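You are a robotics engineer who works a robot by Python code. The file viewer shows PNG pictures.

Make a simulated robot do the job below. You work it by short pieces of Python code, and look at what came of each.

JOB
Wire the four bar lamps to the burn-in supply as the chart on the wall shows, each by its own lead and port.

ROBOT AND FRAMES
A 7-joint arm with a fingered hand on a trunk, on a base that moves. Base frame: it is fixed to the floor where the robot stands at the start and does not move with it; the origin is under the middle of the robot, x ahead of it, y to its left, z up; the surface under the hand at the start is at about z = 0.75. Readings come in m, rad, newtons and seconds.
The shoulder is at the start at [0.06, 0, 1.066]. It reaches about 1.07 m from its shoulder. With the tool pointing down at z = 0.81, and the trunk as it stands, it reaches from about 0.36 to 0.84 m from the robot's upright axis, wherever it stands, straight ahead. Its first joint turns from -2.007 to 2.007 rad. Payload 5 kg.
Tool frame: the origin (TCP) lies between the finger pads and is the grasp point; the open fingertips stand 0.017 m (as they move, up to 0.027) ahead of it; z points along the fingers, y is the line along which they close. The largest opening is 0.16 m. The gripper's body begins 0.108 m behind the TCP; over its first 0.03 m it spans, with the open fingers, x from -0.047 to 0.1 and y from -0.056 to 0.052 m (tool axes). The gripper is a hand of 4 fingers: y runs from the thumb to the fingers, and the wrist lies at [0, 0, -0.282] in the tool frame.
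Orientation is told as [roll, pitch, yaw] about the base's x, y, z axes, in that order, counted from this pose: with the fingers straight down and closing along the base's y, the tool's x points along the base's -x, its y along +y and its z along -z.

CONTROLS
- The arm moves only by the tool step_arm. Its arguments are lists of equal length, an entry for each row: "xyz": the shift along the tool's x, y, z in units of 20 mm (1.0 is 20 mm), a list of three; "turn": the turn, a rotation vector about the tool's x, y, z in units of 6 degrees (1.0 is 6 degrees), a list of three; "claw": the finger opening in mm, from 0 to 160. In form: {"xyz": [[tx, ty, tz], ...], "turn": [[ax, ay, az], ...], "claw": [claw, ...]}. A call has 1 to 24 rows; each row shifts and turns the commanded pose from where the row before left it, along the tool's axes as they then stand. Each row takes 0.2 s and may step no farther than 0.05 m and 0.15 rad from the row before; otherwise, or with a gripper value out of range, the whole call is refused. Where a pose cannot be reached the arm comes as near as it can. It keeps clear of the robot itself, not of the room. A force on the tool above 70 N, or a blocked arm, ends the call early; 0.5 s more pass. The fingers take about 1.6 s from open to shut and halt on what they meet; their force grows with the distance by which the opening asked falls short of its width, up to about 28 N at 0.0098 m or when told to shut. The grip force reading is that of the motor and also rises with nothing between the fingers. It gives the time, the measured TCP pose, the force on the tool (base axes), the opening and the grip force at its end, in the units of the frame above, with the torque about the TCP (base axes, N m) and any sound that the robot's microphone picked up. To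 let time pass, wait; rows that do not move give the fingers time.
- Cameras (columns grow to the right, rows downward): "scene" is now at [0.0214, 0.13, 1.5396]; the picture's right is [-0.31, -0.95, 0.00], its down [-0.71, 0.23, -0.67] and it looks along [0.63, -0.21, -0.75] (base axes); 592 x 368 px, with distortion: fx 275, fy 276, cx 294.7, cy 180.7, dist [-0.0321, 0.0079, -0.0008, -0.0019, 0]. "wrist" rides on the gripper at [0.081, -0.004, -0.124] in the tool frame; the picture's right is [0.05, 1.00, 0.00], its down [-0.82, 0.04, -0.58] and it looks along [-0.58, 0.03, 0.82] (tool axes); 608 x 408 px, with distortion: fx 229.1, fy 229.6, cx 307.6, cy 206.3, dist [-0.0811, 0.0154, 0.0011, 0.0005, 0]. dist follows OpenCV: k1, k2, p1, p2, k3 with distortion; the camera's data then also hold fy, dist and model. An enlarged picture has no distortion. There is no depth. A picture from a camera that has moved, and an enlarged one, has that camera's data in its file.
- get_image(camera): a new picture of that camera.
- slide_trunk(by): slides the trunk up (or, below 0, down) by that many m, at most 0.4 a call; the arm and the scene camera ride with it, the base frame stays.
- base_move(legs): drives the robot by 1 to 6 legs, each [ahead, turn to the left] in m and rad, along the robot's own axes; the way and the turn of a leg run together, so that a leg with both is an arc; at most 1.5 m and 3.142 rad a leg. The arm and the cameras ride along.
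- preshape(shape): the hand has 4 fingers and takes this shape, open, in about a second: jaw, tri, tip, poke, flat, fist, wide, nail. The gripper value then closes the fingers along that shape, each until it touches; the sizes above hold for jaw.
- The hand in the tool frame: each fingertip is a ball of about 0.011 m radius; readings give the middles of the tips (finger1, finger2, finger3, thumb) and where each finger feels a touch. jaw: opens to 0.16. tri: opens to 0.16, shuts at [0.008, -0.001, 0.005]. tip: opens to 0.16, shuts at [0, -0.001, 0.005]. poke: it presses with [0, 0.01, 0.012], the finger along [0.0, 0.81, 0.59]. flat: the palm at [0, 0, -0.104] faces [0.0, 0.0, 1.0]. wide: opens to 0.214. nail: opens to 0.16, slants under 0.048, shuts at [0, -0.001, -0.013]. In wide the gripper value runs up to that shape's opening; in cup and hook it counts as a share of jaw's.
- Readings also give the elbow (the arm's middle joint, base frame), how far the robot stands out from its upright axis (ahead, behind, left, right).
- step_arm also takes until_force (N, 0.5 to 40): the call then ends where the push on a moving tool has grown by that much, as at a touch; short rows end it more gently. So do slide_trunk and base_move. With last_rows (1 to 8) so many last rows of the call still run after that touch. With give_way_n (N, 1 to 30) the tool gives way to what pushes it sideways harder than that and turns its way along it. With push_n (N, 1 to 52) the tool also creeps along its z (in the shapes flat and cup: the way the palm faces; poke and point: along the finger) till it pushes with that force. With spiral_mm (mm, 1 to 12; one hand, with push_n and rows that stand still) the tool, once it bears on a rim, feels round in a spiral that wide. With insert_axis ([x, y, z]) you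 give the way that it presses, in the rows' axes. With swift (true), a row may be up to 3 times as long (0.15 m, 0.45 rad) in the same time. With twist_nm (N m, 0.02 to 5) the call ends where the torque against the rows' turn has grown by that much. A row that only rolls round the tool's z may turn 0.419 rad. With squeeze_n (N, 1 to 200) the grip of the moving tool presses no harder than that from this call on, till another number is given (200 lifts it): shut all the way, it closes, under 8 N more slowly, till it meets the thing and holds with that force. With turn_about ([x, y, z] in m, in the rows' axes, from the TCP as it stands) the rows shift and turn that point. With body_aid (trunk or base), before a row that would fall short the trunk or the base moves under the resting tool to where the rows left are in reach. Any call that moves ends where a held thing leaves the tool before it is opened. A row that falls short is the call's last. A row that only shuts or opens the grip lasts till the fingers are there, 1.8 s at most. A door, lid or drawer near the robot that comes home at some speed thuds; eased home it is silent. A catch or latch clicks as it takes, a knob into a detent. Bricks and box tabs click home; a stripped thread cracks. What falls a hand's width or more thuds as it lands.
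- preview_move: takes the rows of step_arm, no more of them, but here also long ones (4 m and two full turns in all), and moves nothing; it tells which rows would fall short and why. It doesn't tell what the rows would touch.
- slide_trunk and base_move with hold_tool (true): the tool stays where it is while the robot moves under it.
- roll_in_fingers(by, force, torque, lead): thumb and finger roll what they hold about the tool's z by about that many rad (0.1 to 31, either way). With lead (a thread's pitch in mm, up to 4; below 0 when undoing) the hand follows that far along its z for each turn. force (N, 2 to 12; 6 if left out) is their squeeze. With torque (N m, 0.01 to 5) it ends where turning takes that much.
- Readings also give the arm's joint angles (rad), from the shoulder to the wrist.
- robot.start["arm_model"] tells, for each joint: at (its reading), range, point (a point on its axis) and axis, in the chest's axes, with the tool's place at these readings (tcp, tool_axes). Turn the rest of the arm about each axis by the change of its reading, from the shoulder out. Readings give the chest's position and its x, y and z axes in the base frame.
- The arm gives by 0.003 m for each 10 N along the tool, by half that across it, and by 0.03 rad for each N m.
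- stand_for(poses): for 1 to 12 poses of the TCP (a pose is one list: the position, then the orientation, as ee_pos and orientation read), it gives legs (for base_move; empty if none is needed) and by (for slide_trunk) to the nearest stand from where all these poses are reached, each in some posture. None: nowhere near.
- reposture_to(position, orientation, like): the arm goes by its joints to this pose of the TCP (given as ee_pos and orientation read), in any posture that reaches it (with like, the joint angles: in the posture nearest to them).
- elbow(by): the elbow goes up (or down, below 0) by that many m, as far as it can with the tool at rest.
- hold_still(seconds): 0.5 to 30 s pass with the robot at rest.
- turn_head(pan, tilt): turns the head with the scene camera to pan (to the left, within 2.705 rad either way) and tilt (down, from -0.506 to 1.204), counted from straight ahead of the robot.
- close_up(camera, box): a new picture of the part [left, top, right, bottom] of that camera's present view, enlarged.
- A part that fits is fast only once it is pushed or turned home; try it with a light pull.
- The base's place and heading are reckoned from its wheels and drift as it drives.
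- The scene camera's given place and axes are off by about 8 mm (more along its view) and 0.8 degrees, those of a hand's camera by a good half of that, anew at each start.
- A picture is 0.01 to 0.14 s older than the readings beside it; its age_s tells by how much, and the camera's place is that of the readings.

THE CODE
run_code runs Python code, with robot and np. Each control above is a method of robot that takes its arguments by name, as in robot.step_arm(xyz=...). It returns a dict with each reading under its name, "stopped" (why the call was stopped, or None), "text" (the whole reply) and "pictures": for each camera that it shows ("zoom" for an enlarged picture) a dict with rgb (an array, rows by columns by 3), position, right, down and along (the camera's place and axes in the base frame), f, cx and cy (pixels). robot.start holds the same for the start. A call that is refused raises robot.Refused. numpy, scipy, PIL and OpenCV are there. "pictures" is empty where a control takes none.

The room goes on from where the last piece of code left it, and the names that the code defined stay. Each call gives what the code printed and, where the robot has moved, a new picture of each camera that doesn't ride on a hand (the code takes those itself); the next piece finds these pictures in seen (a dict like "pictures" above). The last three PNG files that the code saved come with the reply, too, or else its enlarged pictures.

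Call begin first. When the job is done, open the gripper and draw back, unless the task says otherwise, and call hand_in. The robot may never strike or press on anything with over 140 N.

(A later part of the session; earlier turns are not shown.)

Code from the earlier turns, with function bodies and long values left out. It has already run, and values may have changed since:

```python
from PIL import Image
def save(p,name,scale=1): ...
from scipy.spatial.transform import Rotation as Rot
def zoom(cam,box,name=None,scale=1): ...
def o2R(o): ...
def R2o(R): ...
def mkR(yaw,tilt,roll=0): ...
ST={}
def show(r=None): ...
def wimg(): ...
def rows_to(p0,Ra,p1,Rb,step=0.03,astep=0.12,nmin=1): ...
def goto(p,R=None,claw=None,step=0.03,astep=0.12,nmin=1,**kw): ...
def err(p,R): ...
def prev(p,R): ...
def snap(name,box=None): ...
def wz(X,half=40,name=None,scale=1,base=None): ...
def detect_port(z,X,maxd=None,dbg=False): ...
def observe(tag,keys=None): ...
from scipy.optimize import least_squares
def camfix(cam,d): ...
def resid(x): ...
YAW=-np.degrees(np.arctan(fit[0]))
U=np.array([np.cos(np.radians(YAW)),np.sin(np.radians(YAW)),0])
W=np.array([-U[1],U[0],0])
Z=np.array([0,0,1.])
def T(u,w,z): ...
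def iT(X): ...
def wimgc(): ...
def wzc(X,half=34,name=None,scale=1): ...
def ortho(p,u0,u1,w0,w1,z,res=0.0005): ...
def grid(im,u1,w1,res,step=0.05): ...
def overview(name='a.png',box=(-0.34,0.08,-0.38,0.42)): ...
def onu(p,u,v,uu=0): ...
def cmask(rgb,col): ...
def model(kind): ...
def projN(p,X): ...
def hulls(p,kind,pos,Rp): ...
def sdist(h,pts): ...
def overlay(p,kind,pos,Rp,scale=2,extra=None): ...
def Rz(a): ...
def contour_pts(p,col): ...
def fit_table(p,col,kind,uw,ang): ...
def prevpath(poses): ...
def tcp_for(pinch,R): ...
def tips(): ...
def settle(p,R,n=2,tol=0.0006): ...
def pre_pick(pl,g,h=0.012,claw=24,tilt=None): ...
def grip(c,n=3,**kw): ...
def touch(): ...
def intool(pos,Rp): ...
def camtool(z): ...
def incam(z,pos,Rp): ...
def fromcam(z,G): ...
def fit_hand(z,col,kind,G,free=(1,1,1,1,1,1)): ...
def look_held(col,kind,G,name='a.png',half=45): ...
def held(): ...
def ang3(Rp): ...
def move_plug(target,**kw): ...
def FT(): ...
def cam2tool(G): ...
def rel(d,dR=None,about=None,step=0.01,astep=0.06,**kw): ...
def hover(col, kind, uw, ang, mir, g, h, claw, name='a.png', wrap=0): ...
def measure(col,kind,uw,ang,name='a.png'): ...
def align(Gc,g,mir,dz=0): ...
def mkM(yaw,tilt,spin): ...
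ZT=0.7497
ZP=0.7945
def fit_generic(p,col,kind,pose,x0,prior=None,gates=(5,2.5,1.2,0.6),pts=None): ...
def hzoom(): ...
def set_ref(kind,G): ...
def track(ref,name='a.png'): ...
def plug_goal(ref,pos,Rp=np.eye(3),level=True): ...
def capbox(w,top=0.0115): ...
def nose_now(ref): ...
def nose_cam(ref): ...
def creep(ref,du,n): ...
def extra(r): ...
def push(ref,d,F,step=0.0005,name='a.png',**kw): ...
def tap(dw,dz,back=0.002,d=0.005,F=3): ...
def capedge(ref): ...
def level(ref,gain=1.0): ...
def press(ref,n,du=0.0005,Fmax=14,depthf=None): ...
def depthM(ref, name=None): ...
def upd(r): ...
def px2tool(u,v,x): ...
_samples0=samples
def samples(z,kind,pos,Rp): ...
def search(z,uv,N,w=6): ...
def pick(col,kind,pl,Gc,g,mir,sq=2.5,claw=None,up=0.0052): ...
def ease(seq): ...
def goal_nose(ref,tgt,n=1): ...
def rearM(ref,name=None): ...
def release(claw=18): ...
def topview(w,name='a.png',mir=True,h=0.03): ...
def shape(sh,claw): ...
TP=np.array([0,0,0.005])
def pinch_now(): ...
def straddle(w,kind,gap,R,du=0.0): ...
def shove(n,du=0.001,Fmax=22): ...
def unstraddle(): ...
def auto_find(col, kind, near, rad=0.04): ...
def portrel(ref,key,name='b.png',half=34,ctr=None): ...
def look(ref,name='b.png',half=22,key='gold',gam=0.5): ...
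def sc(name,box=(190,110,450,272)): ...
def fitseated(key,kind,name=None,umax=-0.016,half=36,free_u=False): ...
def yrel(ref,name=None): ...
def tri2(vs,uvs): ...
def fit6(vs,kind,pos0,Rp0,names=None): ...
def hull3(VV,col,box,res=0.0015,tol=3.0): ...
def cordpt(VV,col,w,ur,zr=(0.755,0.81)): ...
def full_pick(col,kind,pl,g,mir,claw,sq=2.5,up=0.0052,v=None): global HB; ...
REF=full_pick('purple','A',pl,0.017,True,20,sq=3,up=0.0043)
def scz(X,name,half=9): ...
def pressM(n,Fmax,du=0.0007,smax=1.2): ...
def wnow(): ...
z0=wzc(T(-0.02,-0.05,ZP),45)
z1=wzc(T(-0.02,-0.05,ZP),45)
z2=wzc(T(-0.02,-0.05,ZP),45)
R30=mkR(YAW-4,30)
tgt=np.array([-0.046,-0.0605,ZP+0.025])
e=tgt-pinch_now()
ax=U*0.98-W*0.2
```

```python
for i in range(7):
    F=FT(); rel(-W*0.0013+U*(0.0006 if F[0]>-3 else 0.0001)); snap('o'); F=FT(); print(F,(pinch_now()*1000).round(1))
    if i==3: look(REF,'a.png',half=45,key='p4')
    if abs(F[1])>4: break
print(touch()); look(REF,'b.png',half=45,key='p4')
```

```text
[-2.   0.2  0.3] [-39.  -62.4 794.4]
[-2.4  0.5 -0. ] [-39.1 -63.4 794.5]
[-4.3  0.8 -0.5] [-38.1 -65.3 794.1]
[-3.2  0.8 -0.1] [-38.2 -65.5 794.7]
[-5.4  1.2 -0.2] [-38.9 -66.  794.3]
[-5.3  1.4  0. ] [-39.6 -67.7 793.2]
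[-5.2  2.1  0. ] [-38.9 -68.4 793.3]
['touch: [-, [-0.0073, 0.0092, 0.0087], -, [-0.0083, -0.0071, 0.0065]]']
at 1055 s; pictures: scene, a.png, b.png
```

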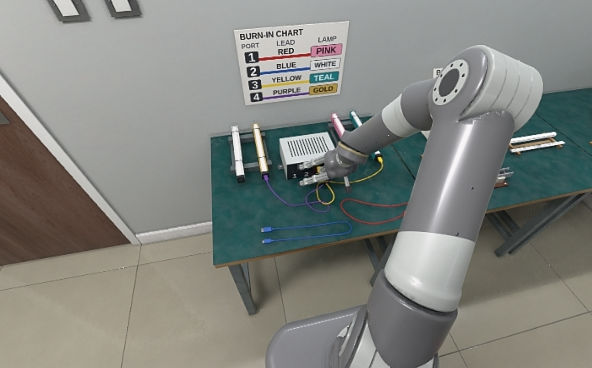

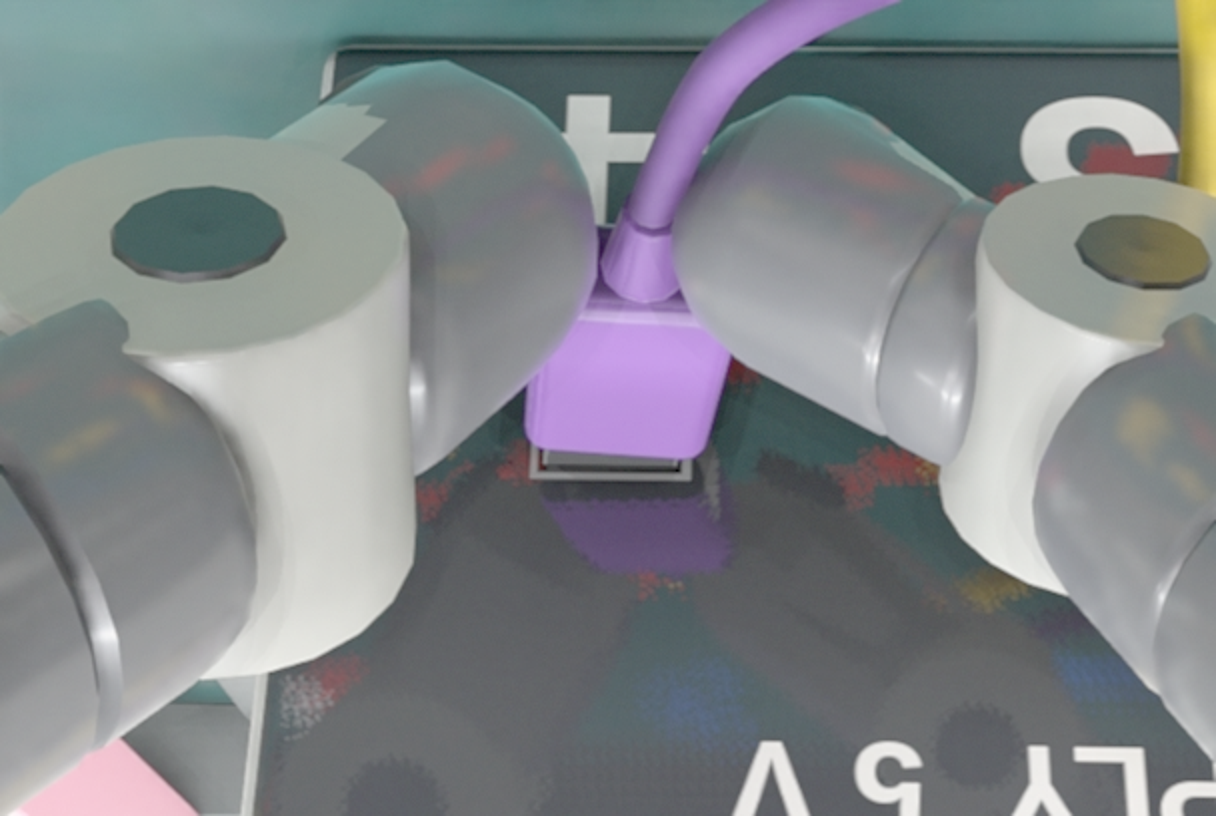

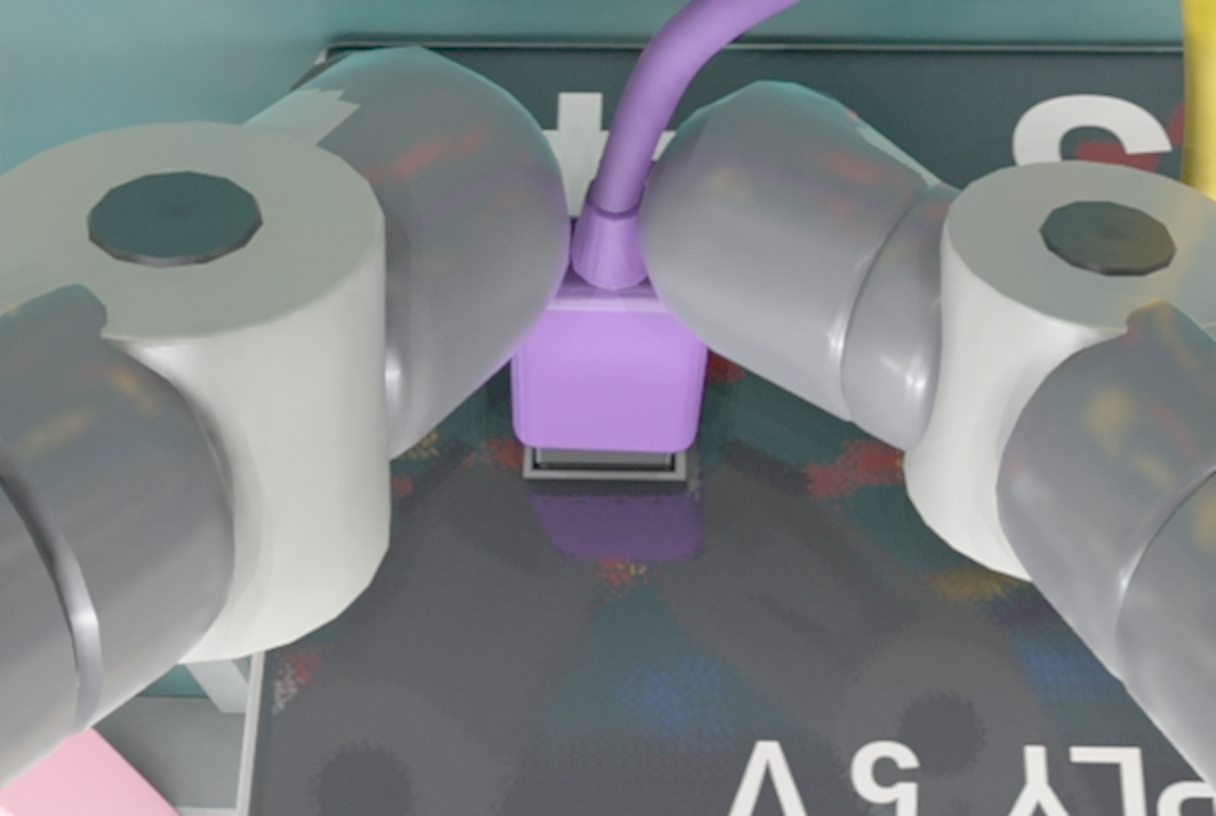

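```python
rel(Z*0.0007-W*0.0003); shove(16,0.001,Fmax=13.5); look(REF,'b.png',half=45,key='p4'); print(touch())
```

```text
0 F [-6.6  1.8 -0.4] [-39.5 -69.1 795.2] 0.0051
1 F [-8.7  1.8 -0.7] [-38.  -67.8 794.3] 0.0059
2 F [-9.6  1.9  0.2] [-37.8 -67.6 793.9] 0.0044
3 F [-9.8  2.5 -0.3] [-37.9 -69.  794.2] 0.0042
4 F [-10.3   2.3  -0. ] [-37.6 -69.1 794.5] 0.0051
5 F [-10.5   1.6  -0. ] [-35.8 -68.4 794.9] 0.0057
6 F [-10.3   1.3   0.1] [-34.9 -68.6 794.1] 0.0049
  >> heard: snap
7 F [-10.    2.1   0.6] [-33.2 -67.8 795.2] 0.0052
8 F [-10.    1.   -0.2] [-33.4 -68.5 796. ] 0.004
9 F [-12.4   0.8   0.6] [-33.5 -68.7 795.7] 0.0053
10 F [-15.3   1.4   1.9] [-32.6 -69.5 794.8] 0.0056
['touch: [-, [-0.0045, 0.0078, 0.009], [-0.0376, 0.1239, -0.0095], [-0.0067, -0.0081, 0.0075]]']
at 1068 s; pictures: scene, b.png
```

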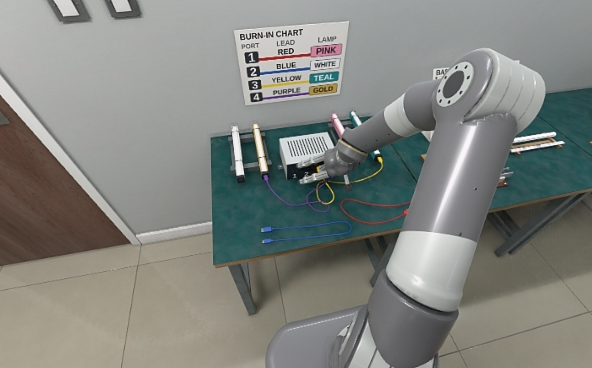

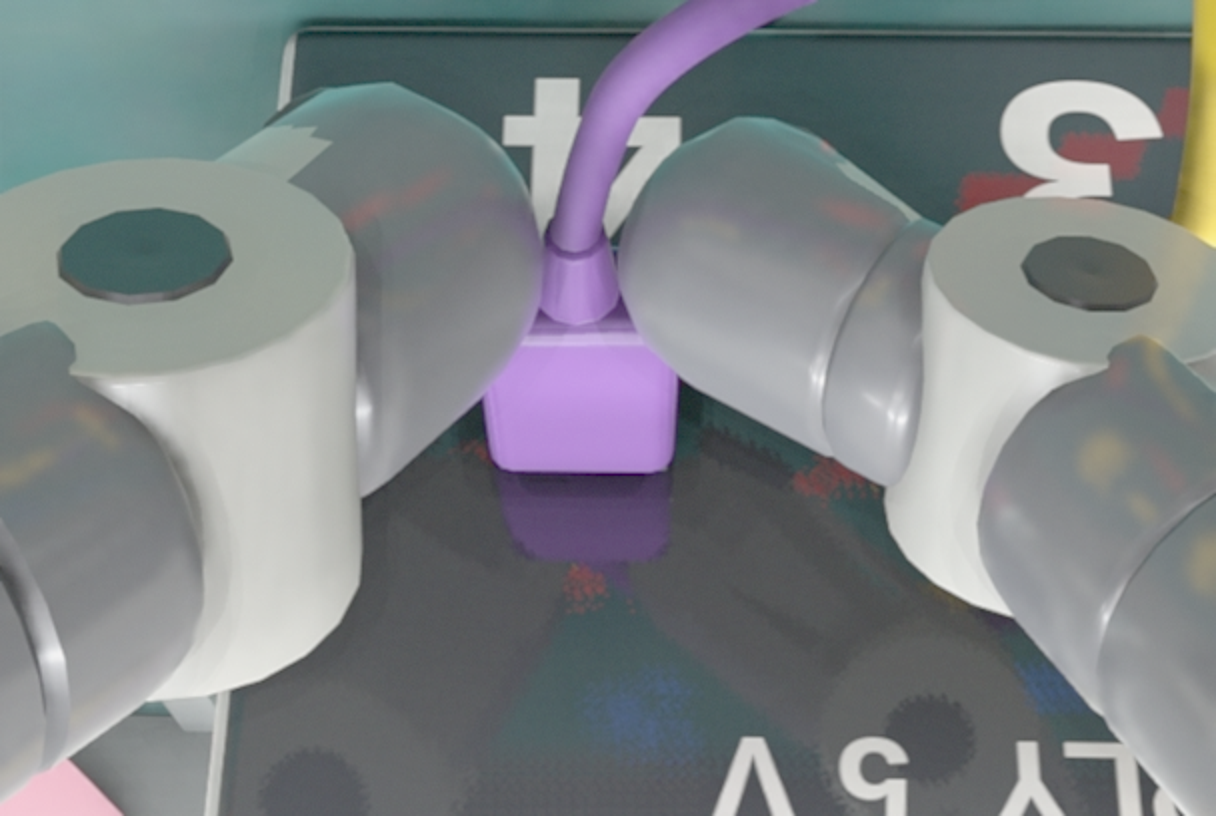

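```python
rel(-U*0.011,step=0.002); grip(11,2); rel(Z*0.04,step=0.005,until_force=3); 
goto(T(-0.05,-0.06,0.89),mkR(YAW,0),step=0.015); grip(60,2)
goto(T(0.045,-0.046,0.875),mkR(YAW,0),step=0.02); snap('o'); wzc(T(-0.012,-0.046,ZP),40,'b.png',2)
goto(T(-0.17,-0.05,0.97),mkR(YAW,0),claw=160,step=0.025); snap('o'); overview('a.png',box=(-0.34,0.08,-0.46,0.34))
```

```text
at 1080 s; pictures: scene, b.png, a.png
```

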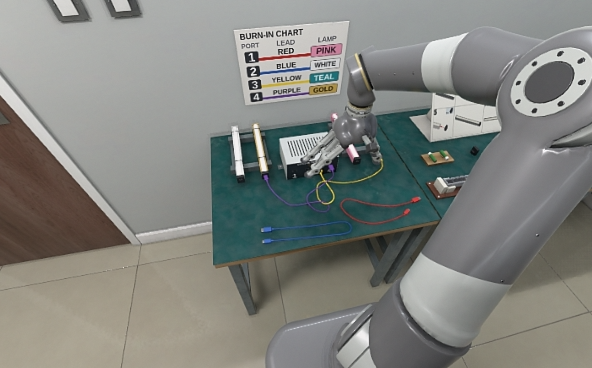

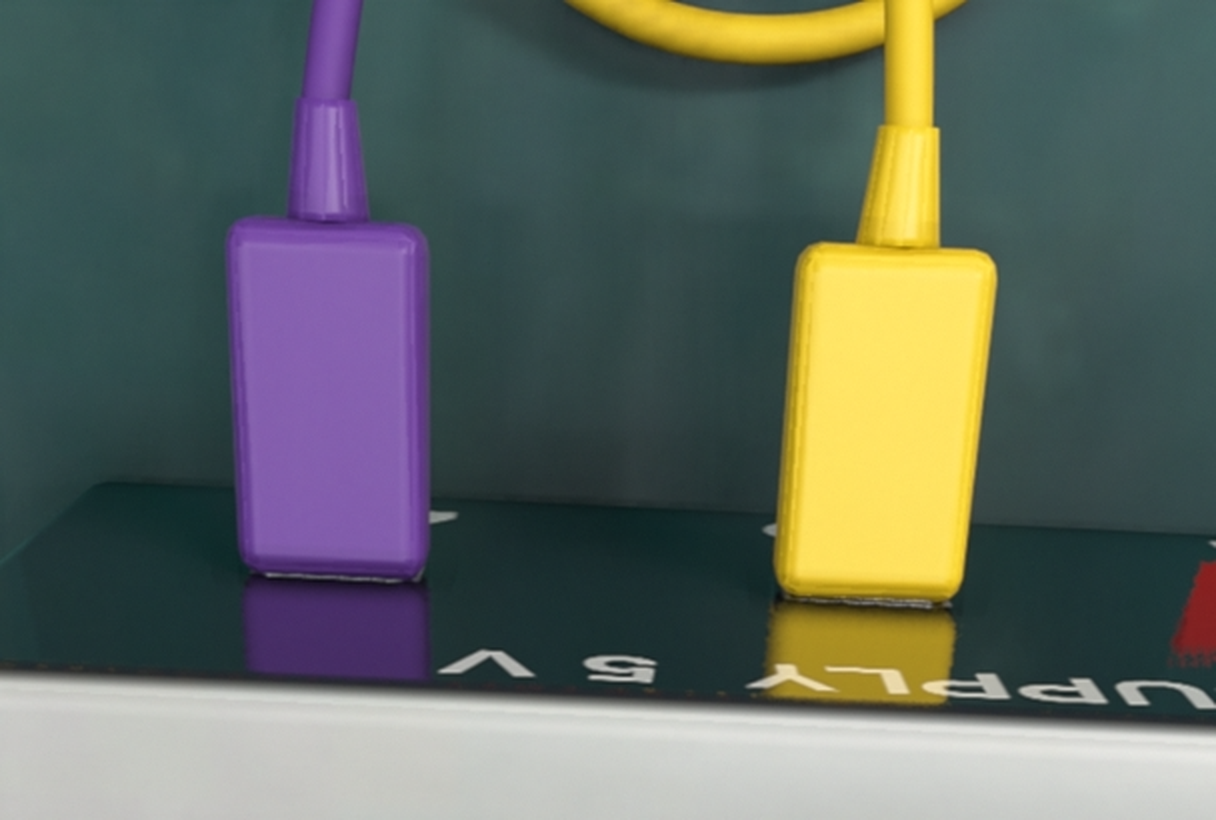

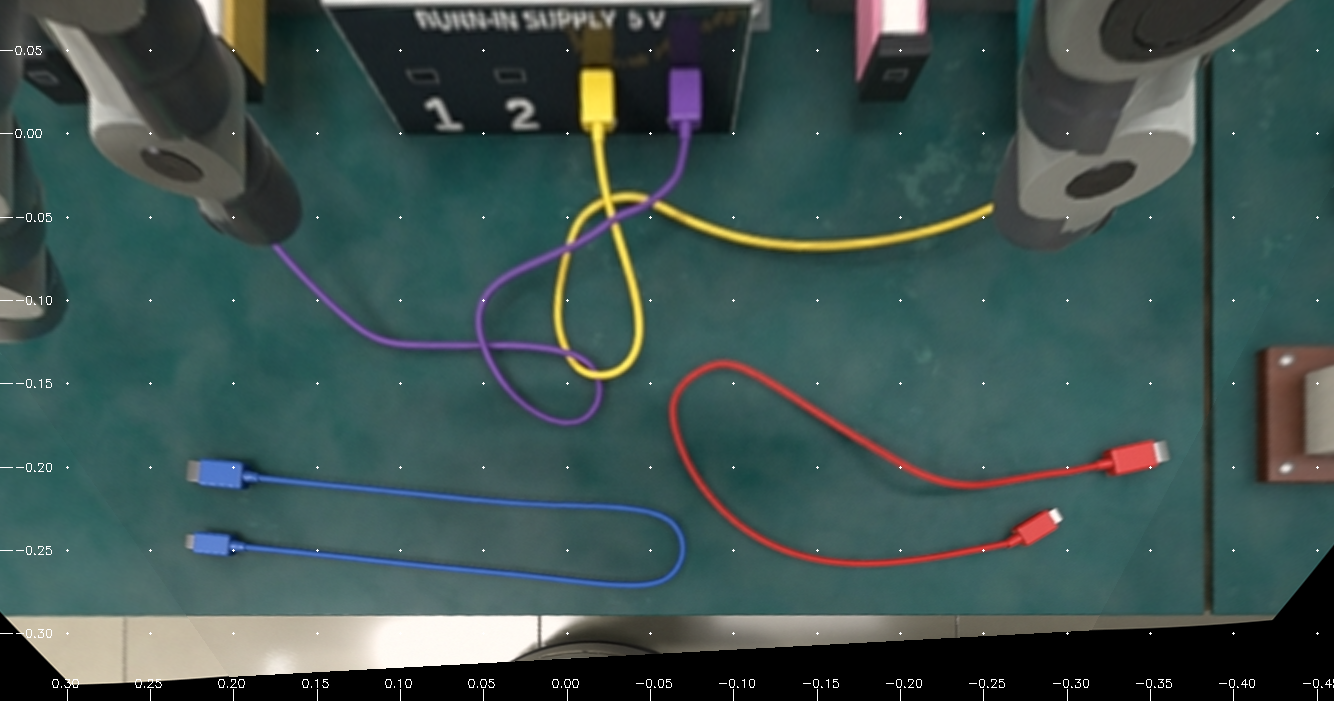

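```python
shape('nail',20)
goto(T(-0.15,-0.29,0.87),mkR(YAW-40,0),claw=20,step=0.025); snap('o')
uw,an=auto_find('red','A',np.array([-0.196,-0.338])); z1=wzc(T(uw[0],uw[1],ZT),45)
pl,Gc=hover('red','A',uw,an,False,0.019,0.05,20); z2=wzc(T(uw[0],uw[1],ZT),45)
def fit6(vs,kind,pos0,Rp0,names=None,ws=(8,6,4,3),reg=0.15):
    x=np.zeros(6)
    def pose(x): return pos0+x[:3]/1000,Rp0@Rot.from_rotvec(np.radians(x[3:])).as_matrix()
    for w in ws:
        pos,Rp=pose(x); S=[]
        for z in vs:
            X,N,ids=_samples0(z,kind,pos,Rp); k=ids!=2; X,N=X[k],N[k]; uv=projN(z,X@Rp.T+pos); d,g=search(z,uv,N,w); k=g>5; S.append((z,X[k],N[k],(uv+N*d[:,None])[k]))
        def f(x):
            pos,Rp=pose(x[:6]); return np.concatenate([((projN(z,X@Rp.T+pos)+(x[6:8] if i==0 and len(S)>1 else 0)-t)*N).sum(1) for i,(z,X,N,t) in enumerate(S)]+[x*reg*np.array([2,2,4,1,1,1,1,1])])
        y=least_squares(f,np.r_[x,0,0],loss='soft_l1',f_scale=0.8).x; x=y[:6]
    pos,Rp=pose(x); print('fit',iT(pos).round(4),ang3(Rp),'mad',np.median(np.abs(f(y))).round(2),y[6:].round(1))
    for z,n in zip(vs,names or []): Image.fromarray(overlay(z,kind,pos,Rp)).save(n)
    return pos,Rp
pp,Rp=fit6([z1,z2],'A',pl[0],pl[1],['b.png','c.png'])
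```

```text
[(np.float64(0.0022912048954622966), array([-0.19248971, -0.34852316]), np.float64(-77.61619551092403), 456.11999999999995)]
red A front at [-0.1919 -0.3485  0.7537] ang -77.7 n 465 rms 0.15
fit [-0.1917 -0.3494  0.7523] [  0.3  -1.4 -77.7] mad 0.19 [-1.8 -0.3]
at 1090 s; pictures: scene, a.png, b.png, c.png
```

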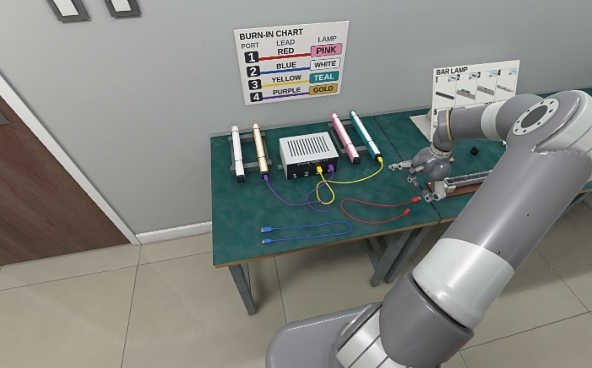

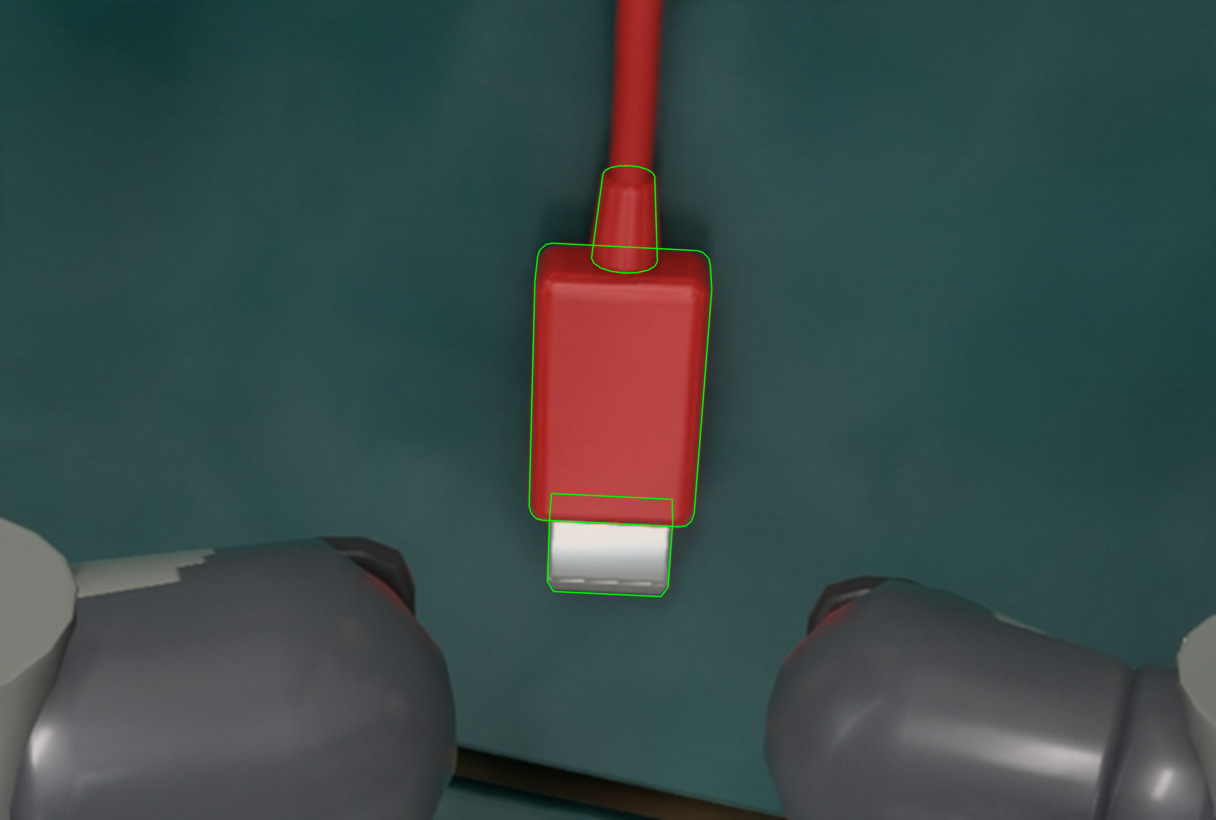

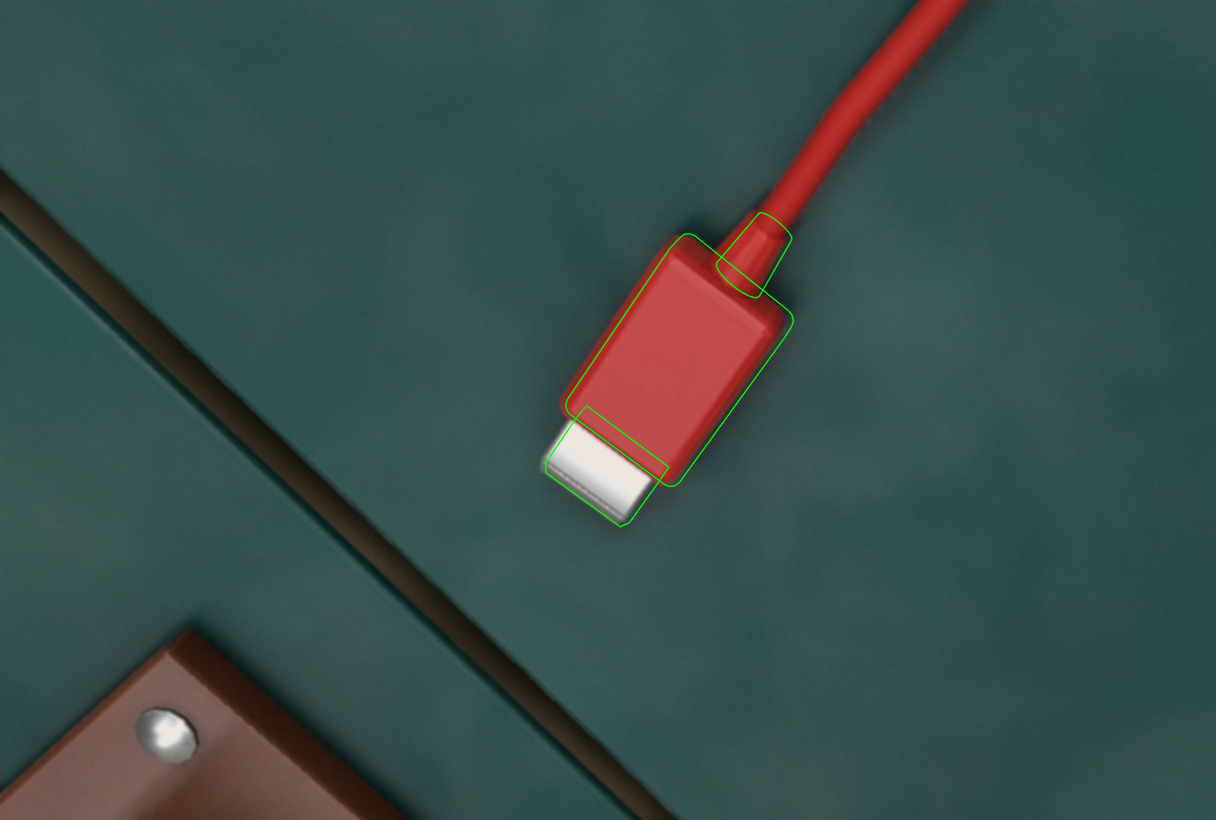

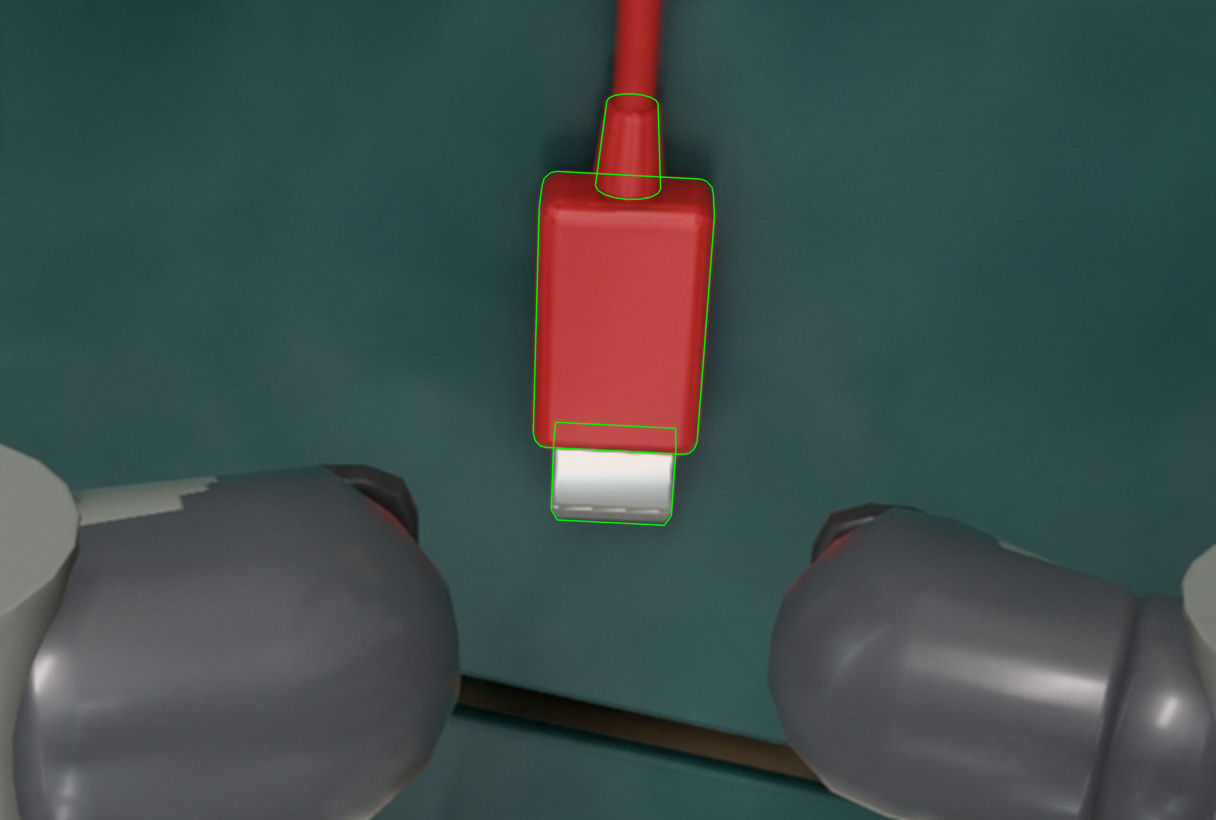

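```python
REF=full_pick('red','A',pl,0.019,False,20,sq=3,up=0.0045)
rel(Z*0.012,step=0.004); snap('o'); show(); track(REF,'b.png')
```

```text
red A front at [-0.1928 -0.3492  0.7537] ang -77.7 n 523 rms 0.14
align mm [-3.2 -2.8 16.7] dyaw 0.4
red A front at [-0.1932 -0.3495  0.7537] ang -77.5 n 547 rms 0.14
align mm [-1.3 -1.7  8.8] dyaw 0.2
STOP stopped in row 16: the force on the tool changed by as much as was asked; the commanded pose now lies on the row's line, as far along as the tool got
t 1097.7 p [0.5594, -0.462, 0.7481] o [  0.2   0.  -83.7] F [-0.3, -0.2, 0.8] T [0.01, -0.02, 0.03] w 0.0206 gf 0.0 stop stopped in row 16: the force on the tool changed by as much as was asked; the commanded pose now lies on the row's line, as far along as the tool got
['touch: [-, -, -, [0.0004, -0.0231, -0.0029]]']
t 1100.8 p [0.5601, -0.4615, 0.7526] o [  0.6  -0.1 -83.7] F [1.2, 0.7, 3.2] T [0.01, -0.22, -0.02] w 0.01 gf 2.1 stop None
[[0.0297, 0.1114, -0.0053], [0.0004, 0.0139, -0.0117], [-0.0299, 0.1125, -0.005], [0.0005, -0.0184, -0.0142]] ['touch: [[0.0301, 0.1113, 0.0041], [0.0019, 0.0068, -0.0046], [-0.0301, 0.1133, 0.0054], [-0.0029, -0.0098, -0.0047]]']
red A front at [-0.1924 -0.3498  0.7537] ang -78.4 n 407 rms 0.19
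in tool [-17.3  -1.5  -0.3]
t 1102.5 p [0.5596, -0.4619, 0.7654] o [  0.2  -0.1 -83.7] F [0.6, -0.1, -0.9] T [-0.03, 0.02, -0.02] w 0.0099 gf 3.5 stop None
slip [ 0.33  0.09 -1.07  0.14 -0.35  0.66] n 110 mad px 0.21 | plug [-0.1922 -0.3492  0.7643] [ -0.2  -0.2 -77.7]
at 1103 s; pictures: scene, a.png, b.png
```

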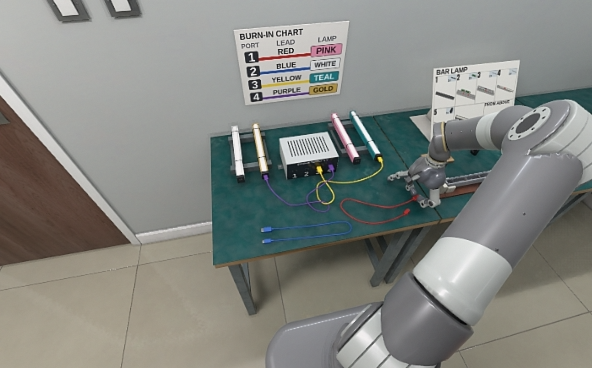

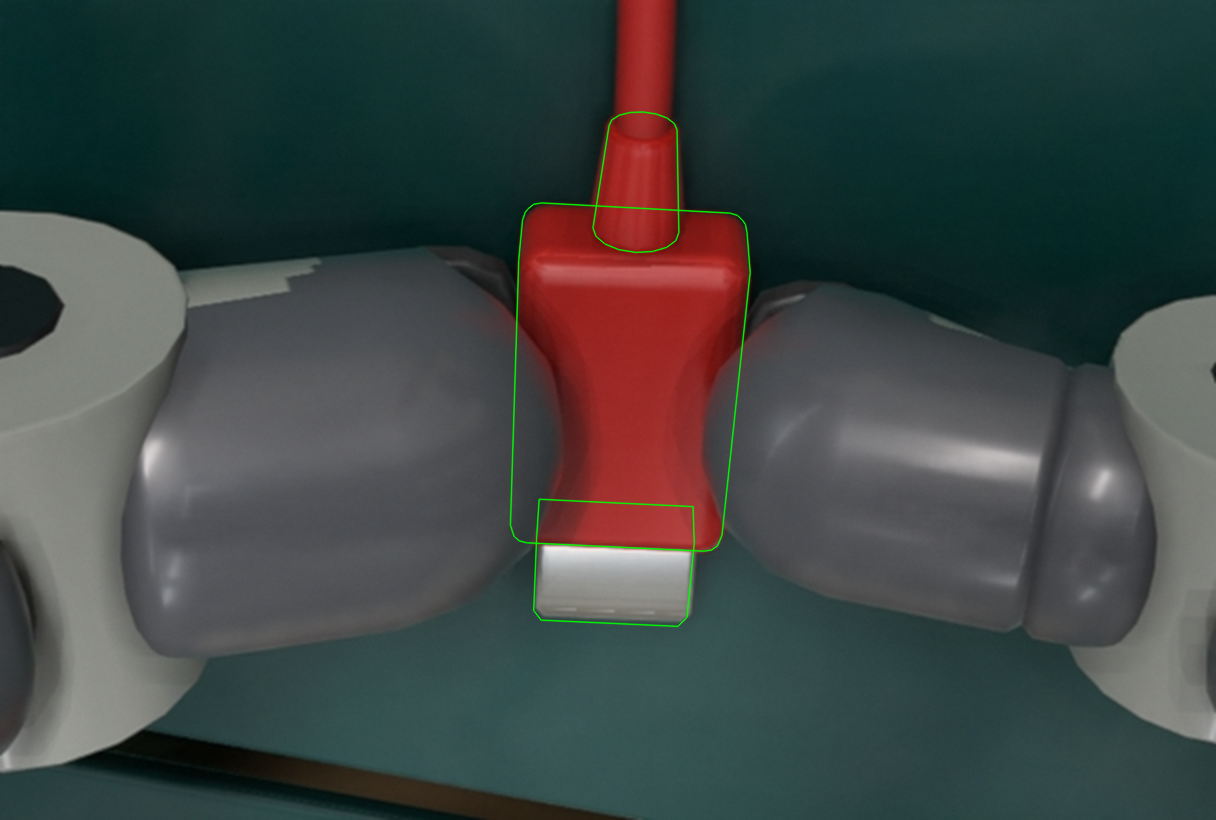

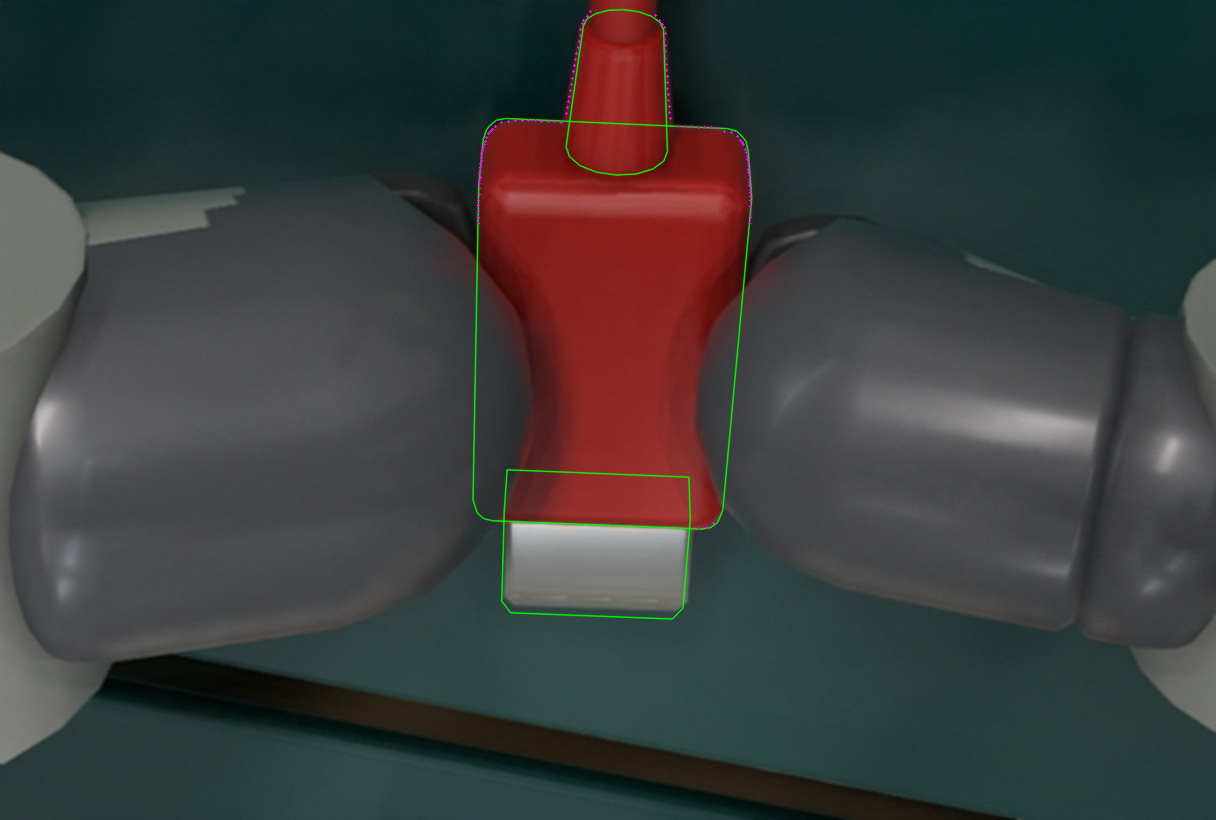

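```python
rel(Z*0.008,step=0.004); ease([5,8]); snap('o'); show(); track(REF,None); upd(robot.hold_still(seconds=2)); track(REF,'x.png')
path=[(-0.17,-0.335,0.83,-70),(-0.10,-0.27,0.88,-55),(-0.04,-0.17,0.90,-30)]
print(prevpath([plug_goal(REF,T(u,w,z),Rz(np.radians(a))) for u,w,z,a in path+[(-0.01,-0.06,0.90,-5),(-0.02,0.04,0.885,10),(-0.045,0.056,0.80,0)]]))
if abs(REF['x'][3])<4:
  for (u,w,z,a),nm in zip(path,['a.png','b.png','c.png']):
    p,R=plug_goal(REF,T(u,w,z),Rz(np.radians(a))); r=goto(p,R,step=0.01,astep=0.07,until_force=3); snap('o'); print(FT()); track(REF,None); sc(nm,(250,120,460,250))
    if r['stopped']: break
Image.fromarray(wimg()['rgb']).resize((1216,816)).save('d.png')
```

```text
t 1105.7 p [0.5577, -0.462, 0.7732] o [  0.2  -0.1 -83.7] F [1.1, 0.8, 0.7] T [-0.01, -0.01, 0.01] w 0.0073 gf 7.1 stop None
slip [ 0.38  0.32 -2.08 -2.31 -0.32  0.51] n 110 mad px 0.21 | plug [-0.1926 -0.3504  0.7727] [ -2.8  -0.2 -78.1]
slip [ 0.36  0.31 -2.05 -2.35 -0.31  0.5 ] n 110 mad px 0.23 | plug [-0.1926 -0.3504  0.7727] [ -2.8  -0.2 -78.1]
[1, 2, 3, 4, 5, 6]every row is in reach
fingertips at the last pose, as now bent (base frame): [[0.71, 0.012, 0.803], [0.732, -0.072, 0.814], [0.77, 0.014, 0.805], [0.729, -0.103, 0.815]]
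[-0.2 -0.1 -0.1]
slip [ 0.5   0.31 -2.22 -1.78 -0.25  0.6 ] n 110 mad px 0.05 | plug [-0.1664 -0.3334  0.8305] [  0.3   0.3 -69.5]
[-0.1 -0.1  0.1]
slip [ 0.5   0.32 -2.27 -1.78 -0.14  0.56] n 110 mad px 0.13 | plug [-0.1017 -0.2676  0.8806] [  0.1   0.1 -55.2]
[ 0.2  0.  -0.5]
slip [-0.28 -0.23 -1.17  6.84  1.68  1.46] n 109 mad px 0.28 | plug [-0.0417 -0.1727  0.9013] [  8.6   1.9 -28.7]
at 1122 s; pictures: scene, b.png, c.png, d.png
```

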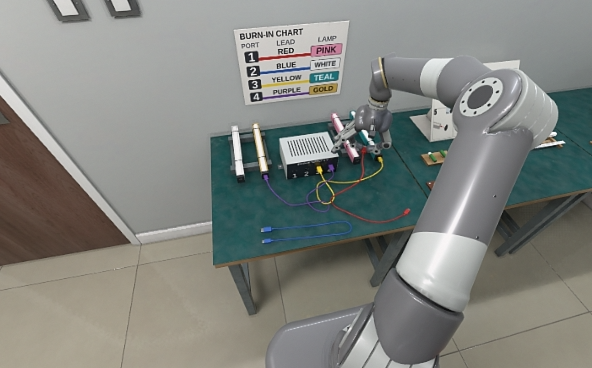

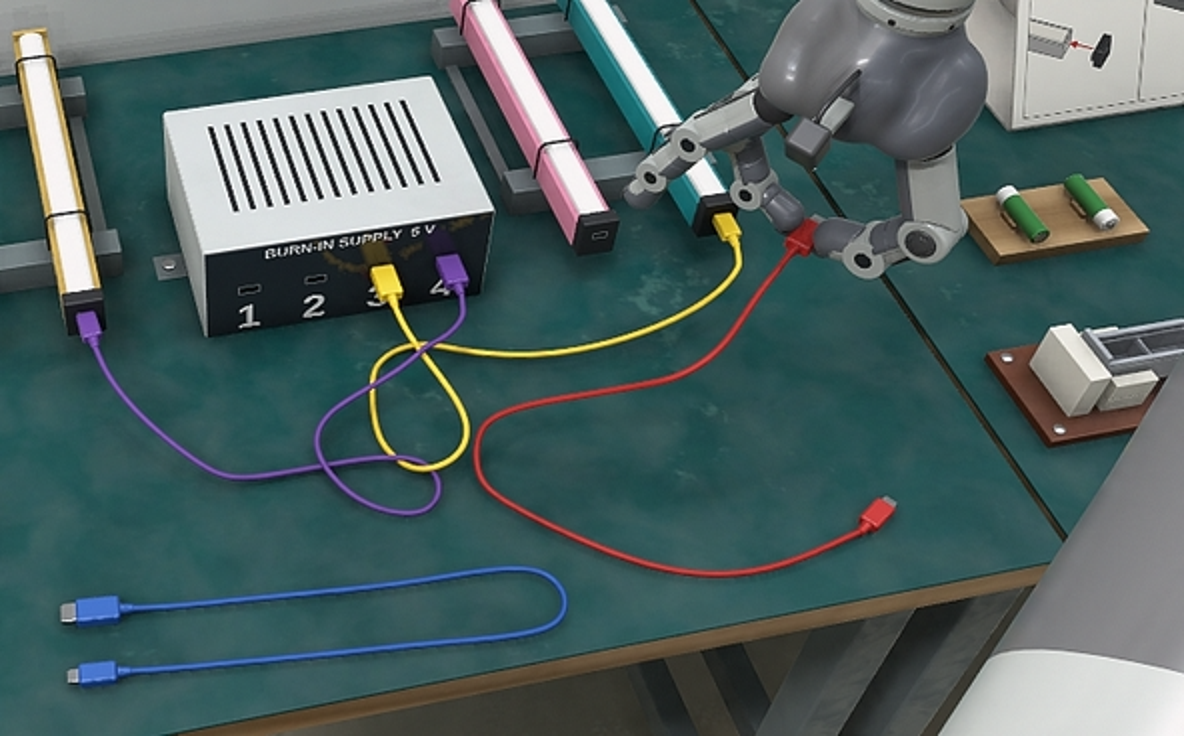

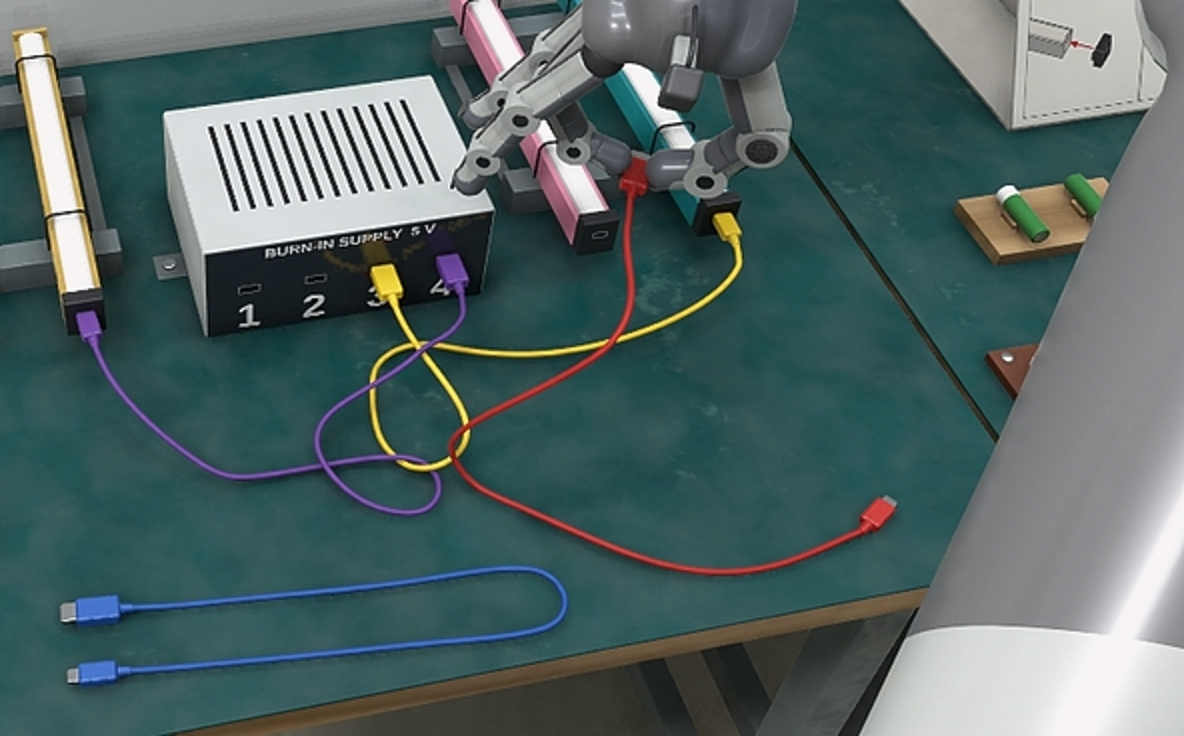

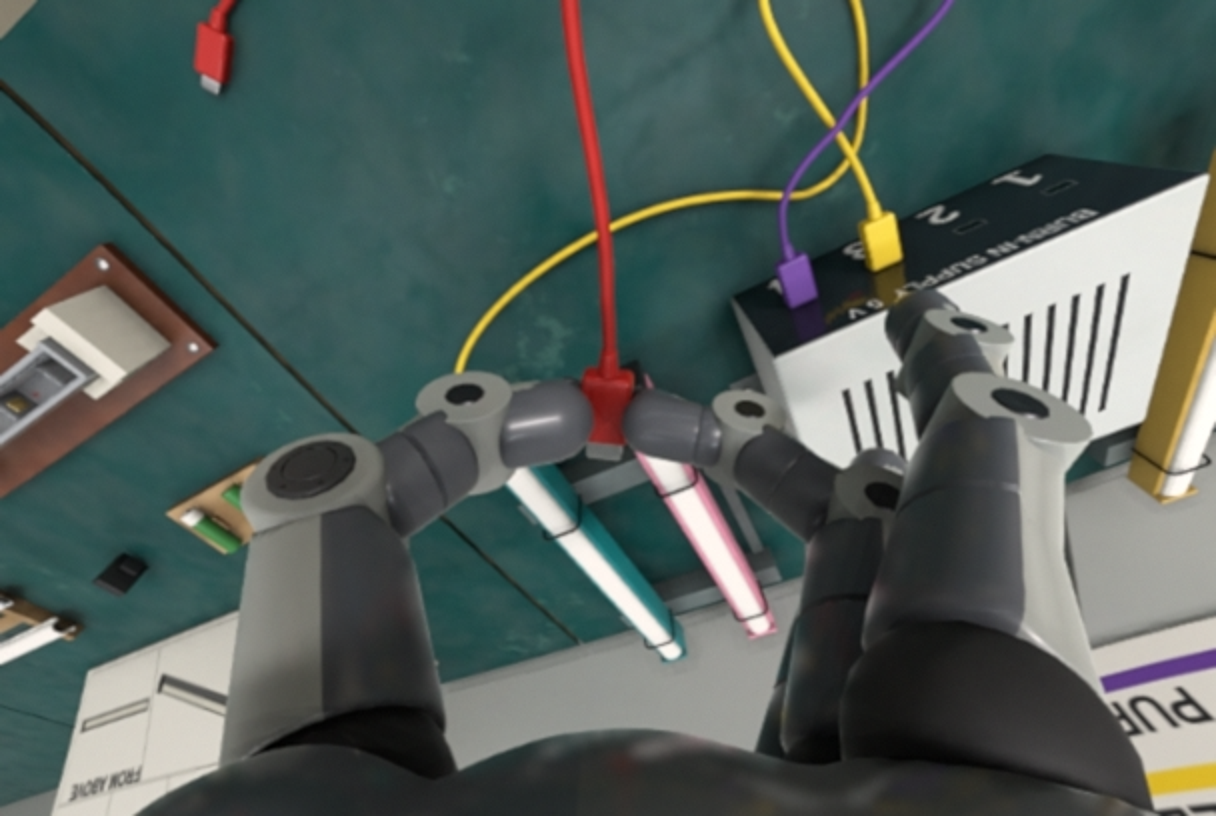

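```python
track(REF,'a.png'); print(ST['r']['fingertips'],touch(),ST['r']['grip_width']); upd(robot.hold_still(seconds=1)); track(REF,'b.png'); print(ST['r']['fingertips'],touch())
```

```text
slip [-0.25 -0.23 -1.22  6.74  1.49  1.43] n 109 mad px 0.28 | plug [-0.0417 -0.1727  0.9013] [  8.5   1.7 -28.8]
[[0.0303, 0.0952, 0.0041], [-0.0003, 0.0135, -0.0124], [-0.0298, 0.1029, 0.0021], [0.0005, -0.0178, -0.0134]] ['touch: [-, [0.0008, 0.0059, -0.0024], -, [-0.0006, -0.0102, -0.0011]]'] 0.0072
slip [ 0.16  0.1  -1.97  2.15  0.46  1.06] n 110 mad px 0.23 | plug [-0.0412 -0.1727  0.9009] [  3.9   0.8 -29.3]
[[0.0303, 0.0952, 0.0041], [0.0002, 0.0132, -0.0119], [-0.0298, 0.1029, 0.0021], [0.0005, -0.0178, -0.0134]] ['touch: [-, [-0.0002, 0.0071, -0.002], -, [0.0004, -0.0093, -0.0008]]']
at 1123 s; pictures: scene, a.png, b.png
```

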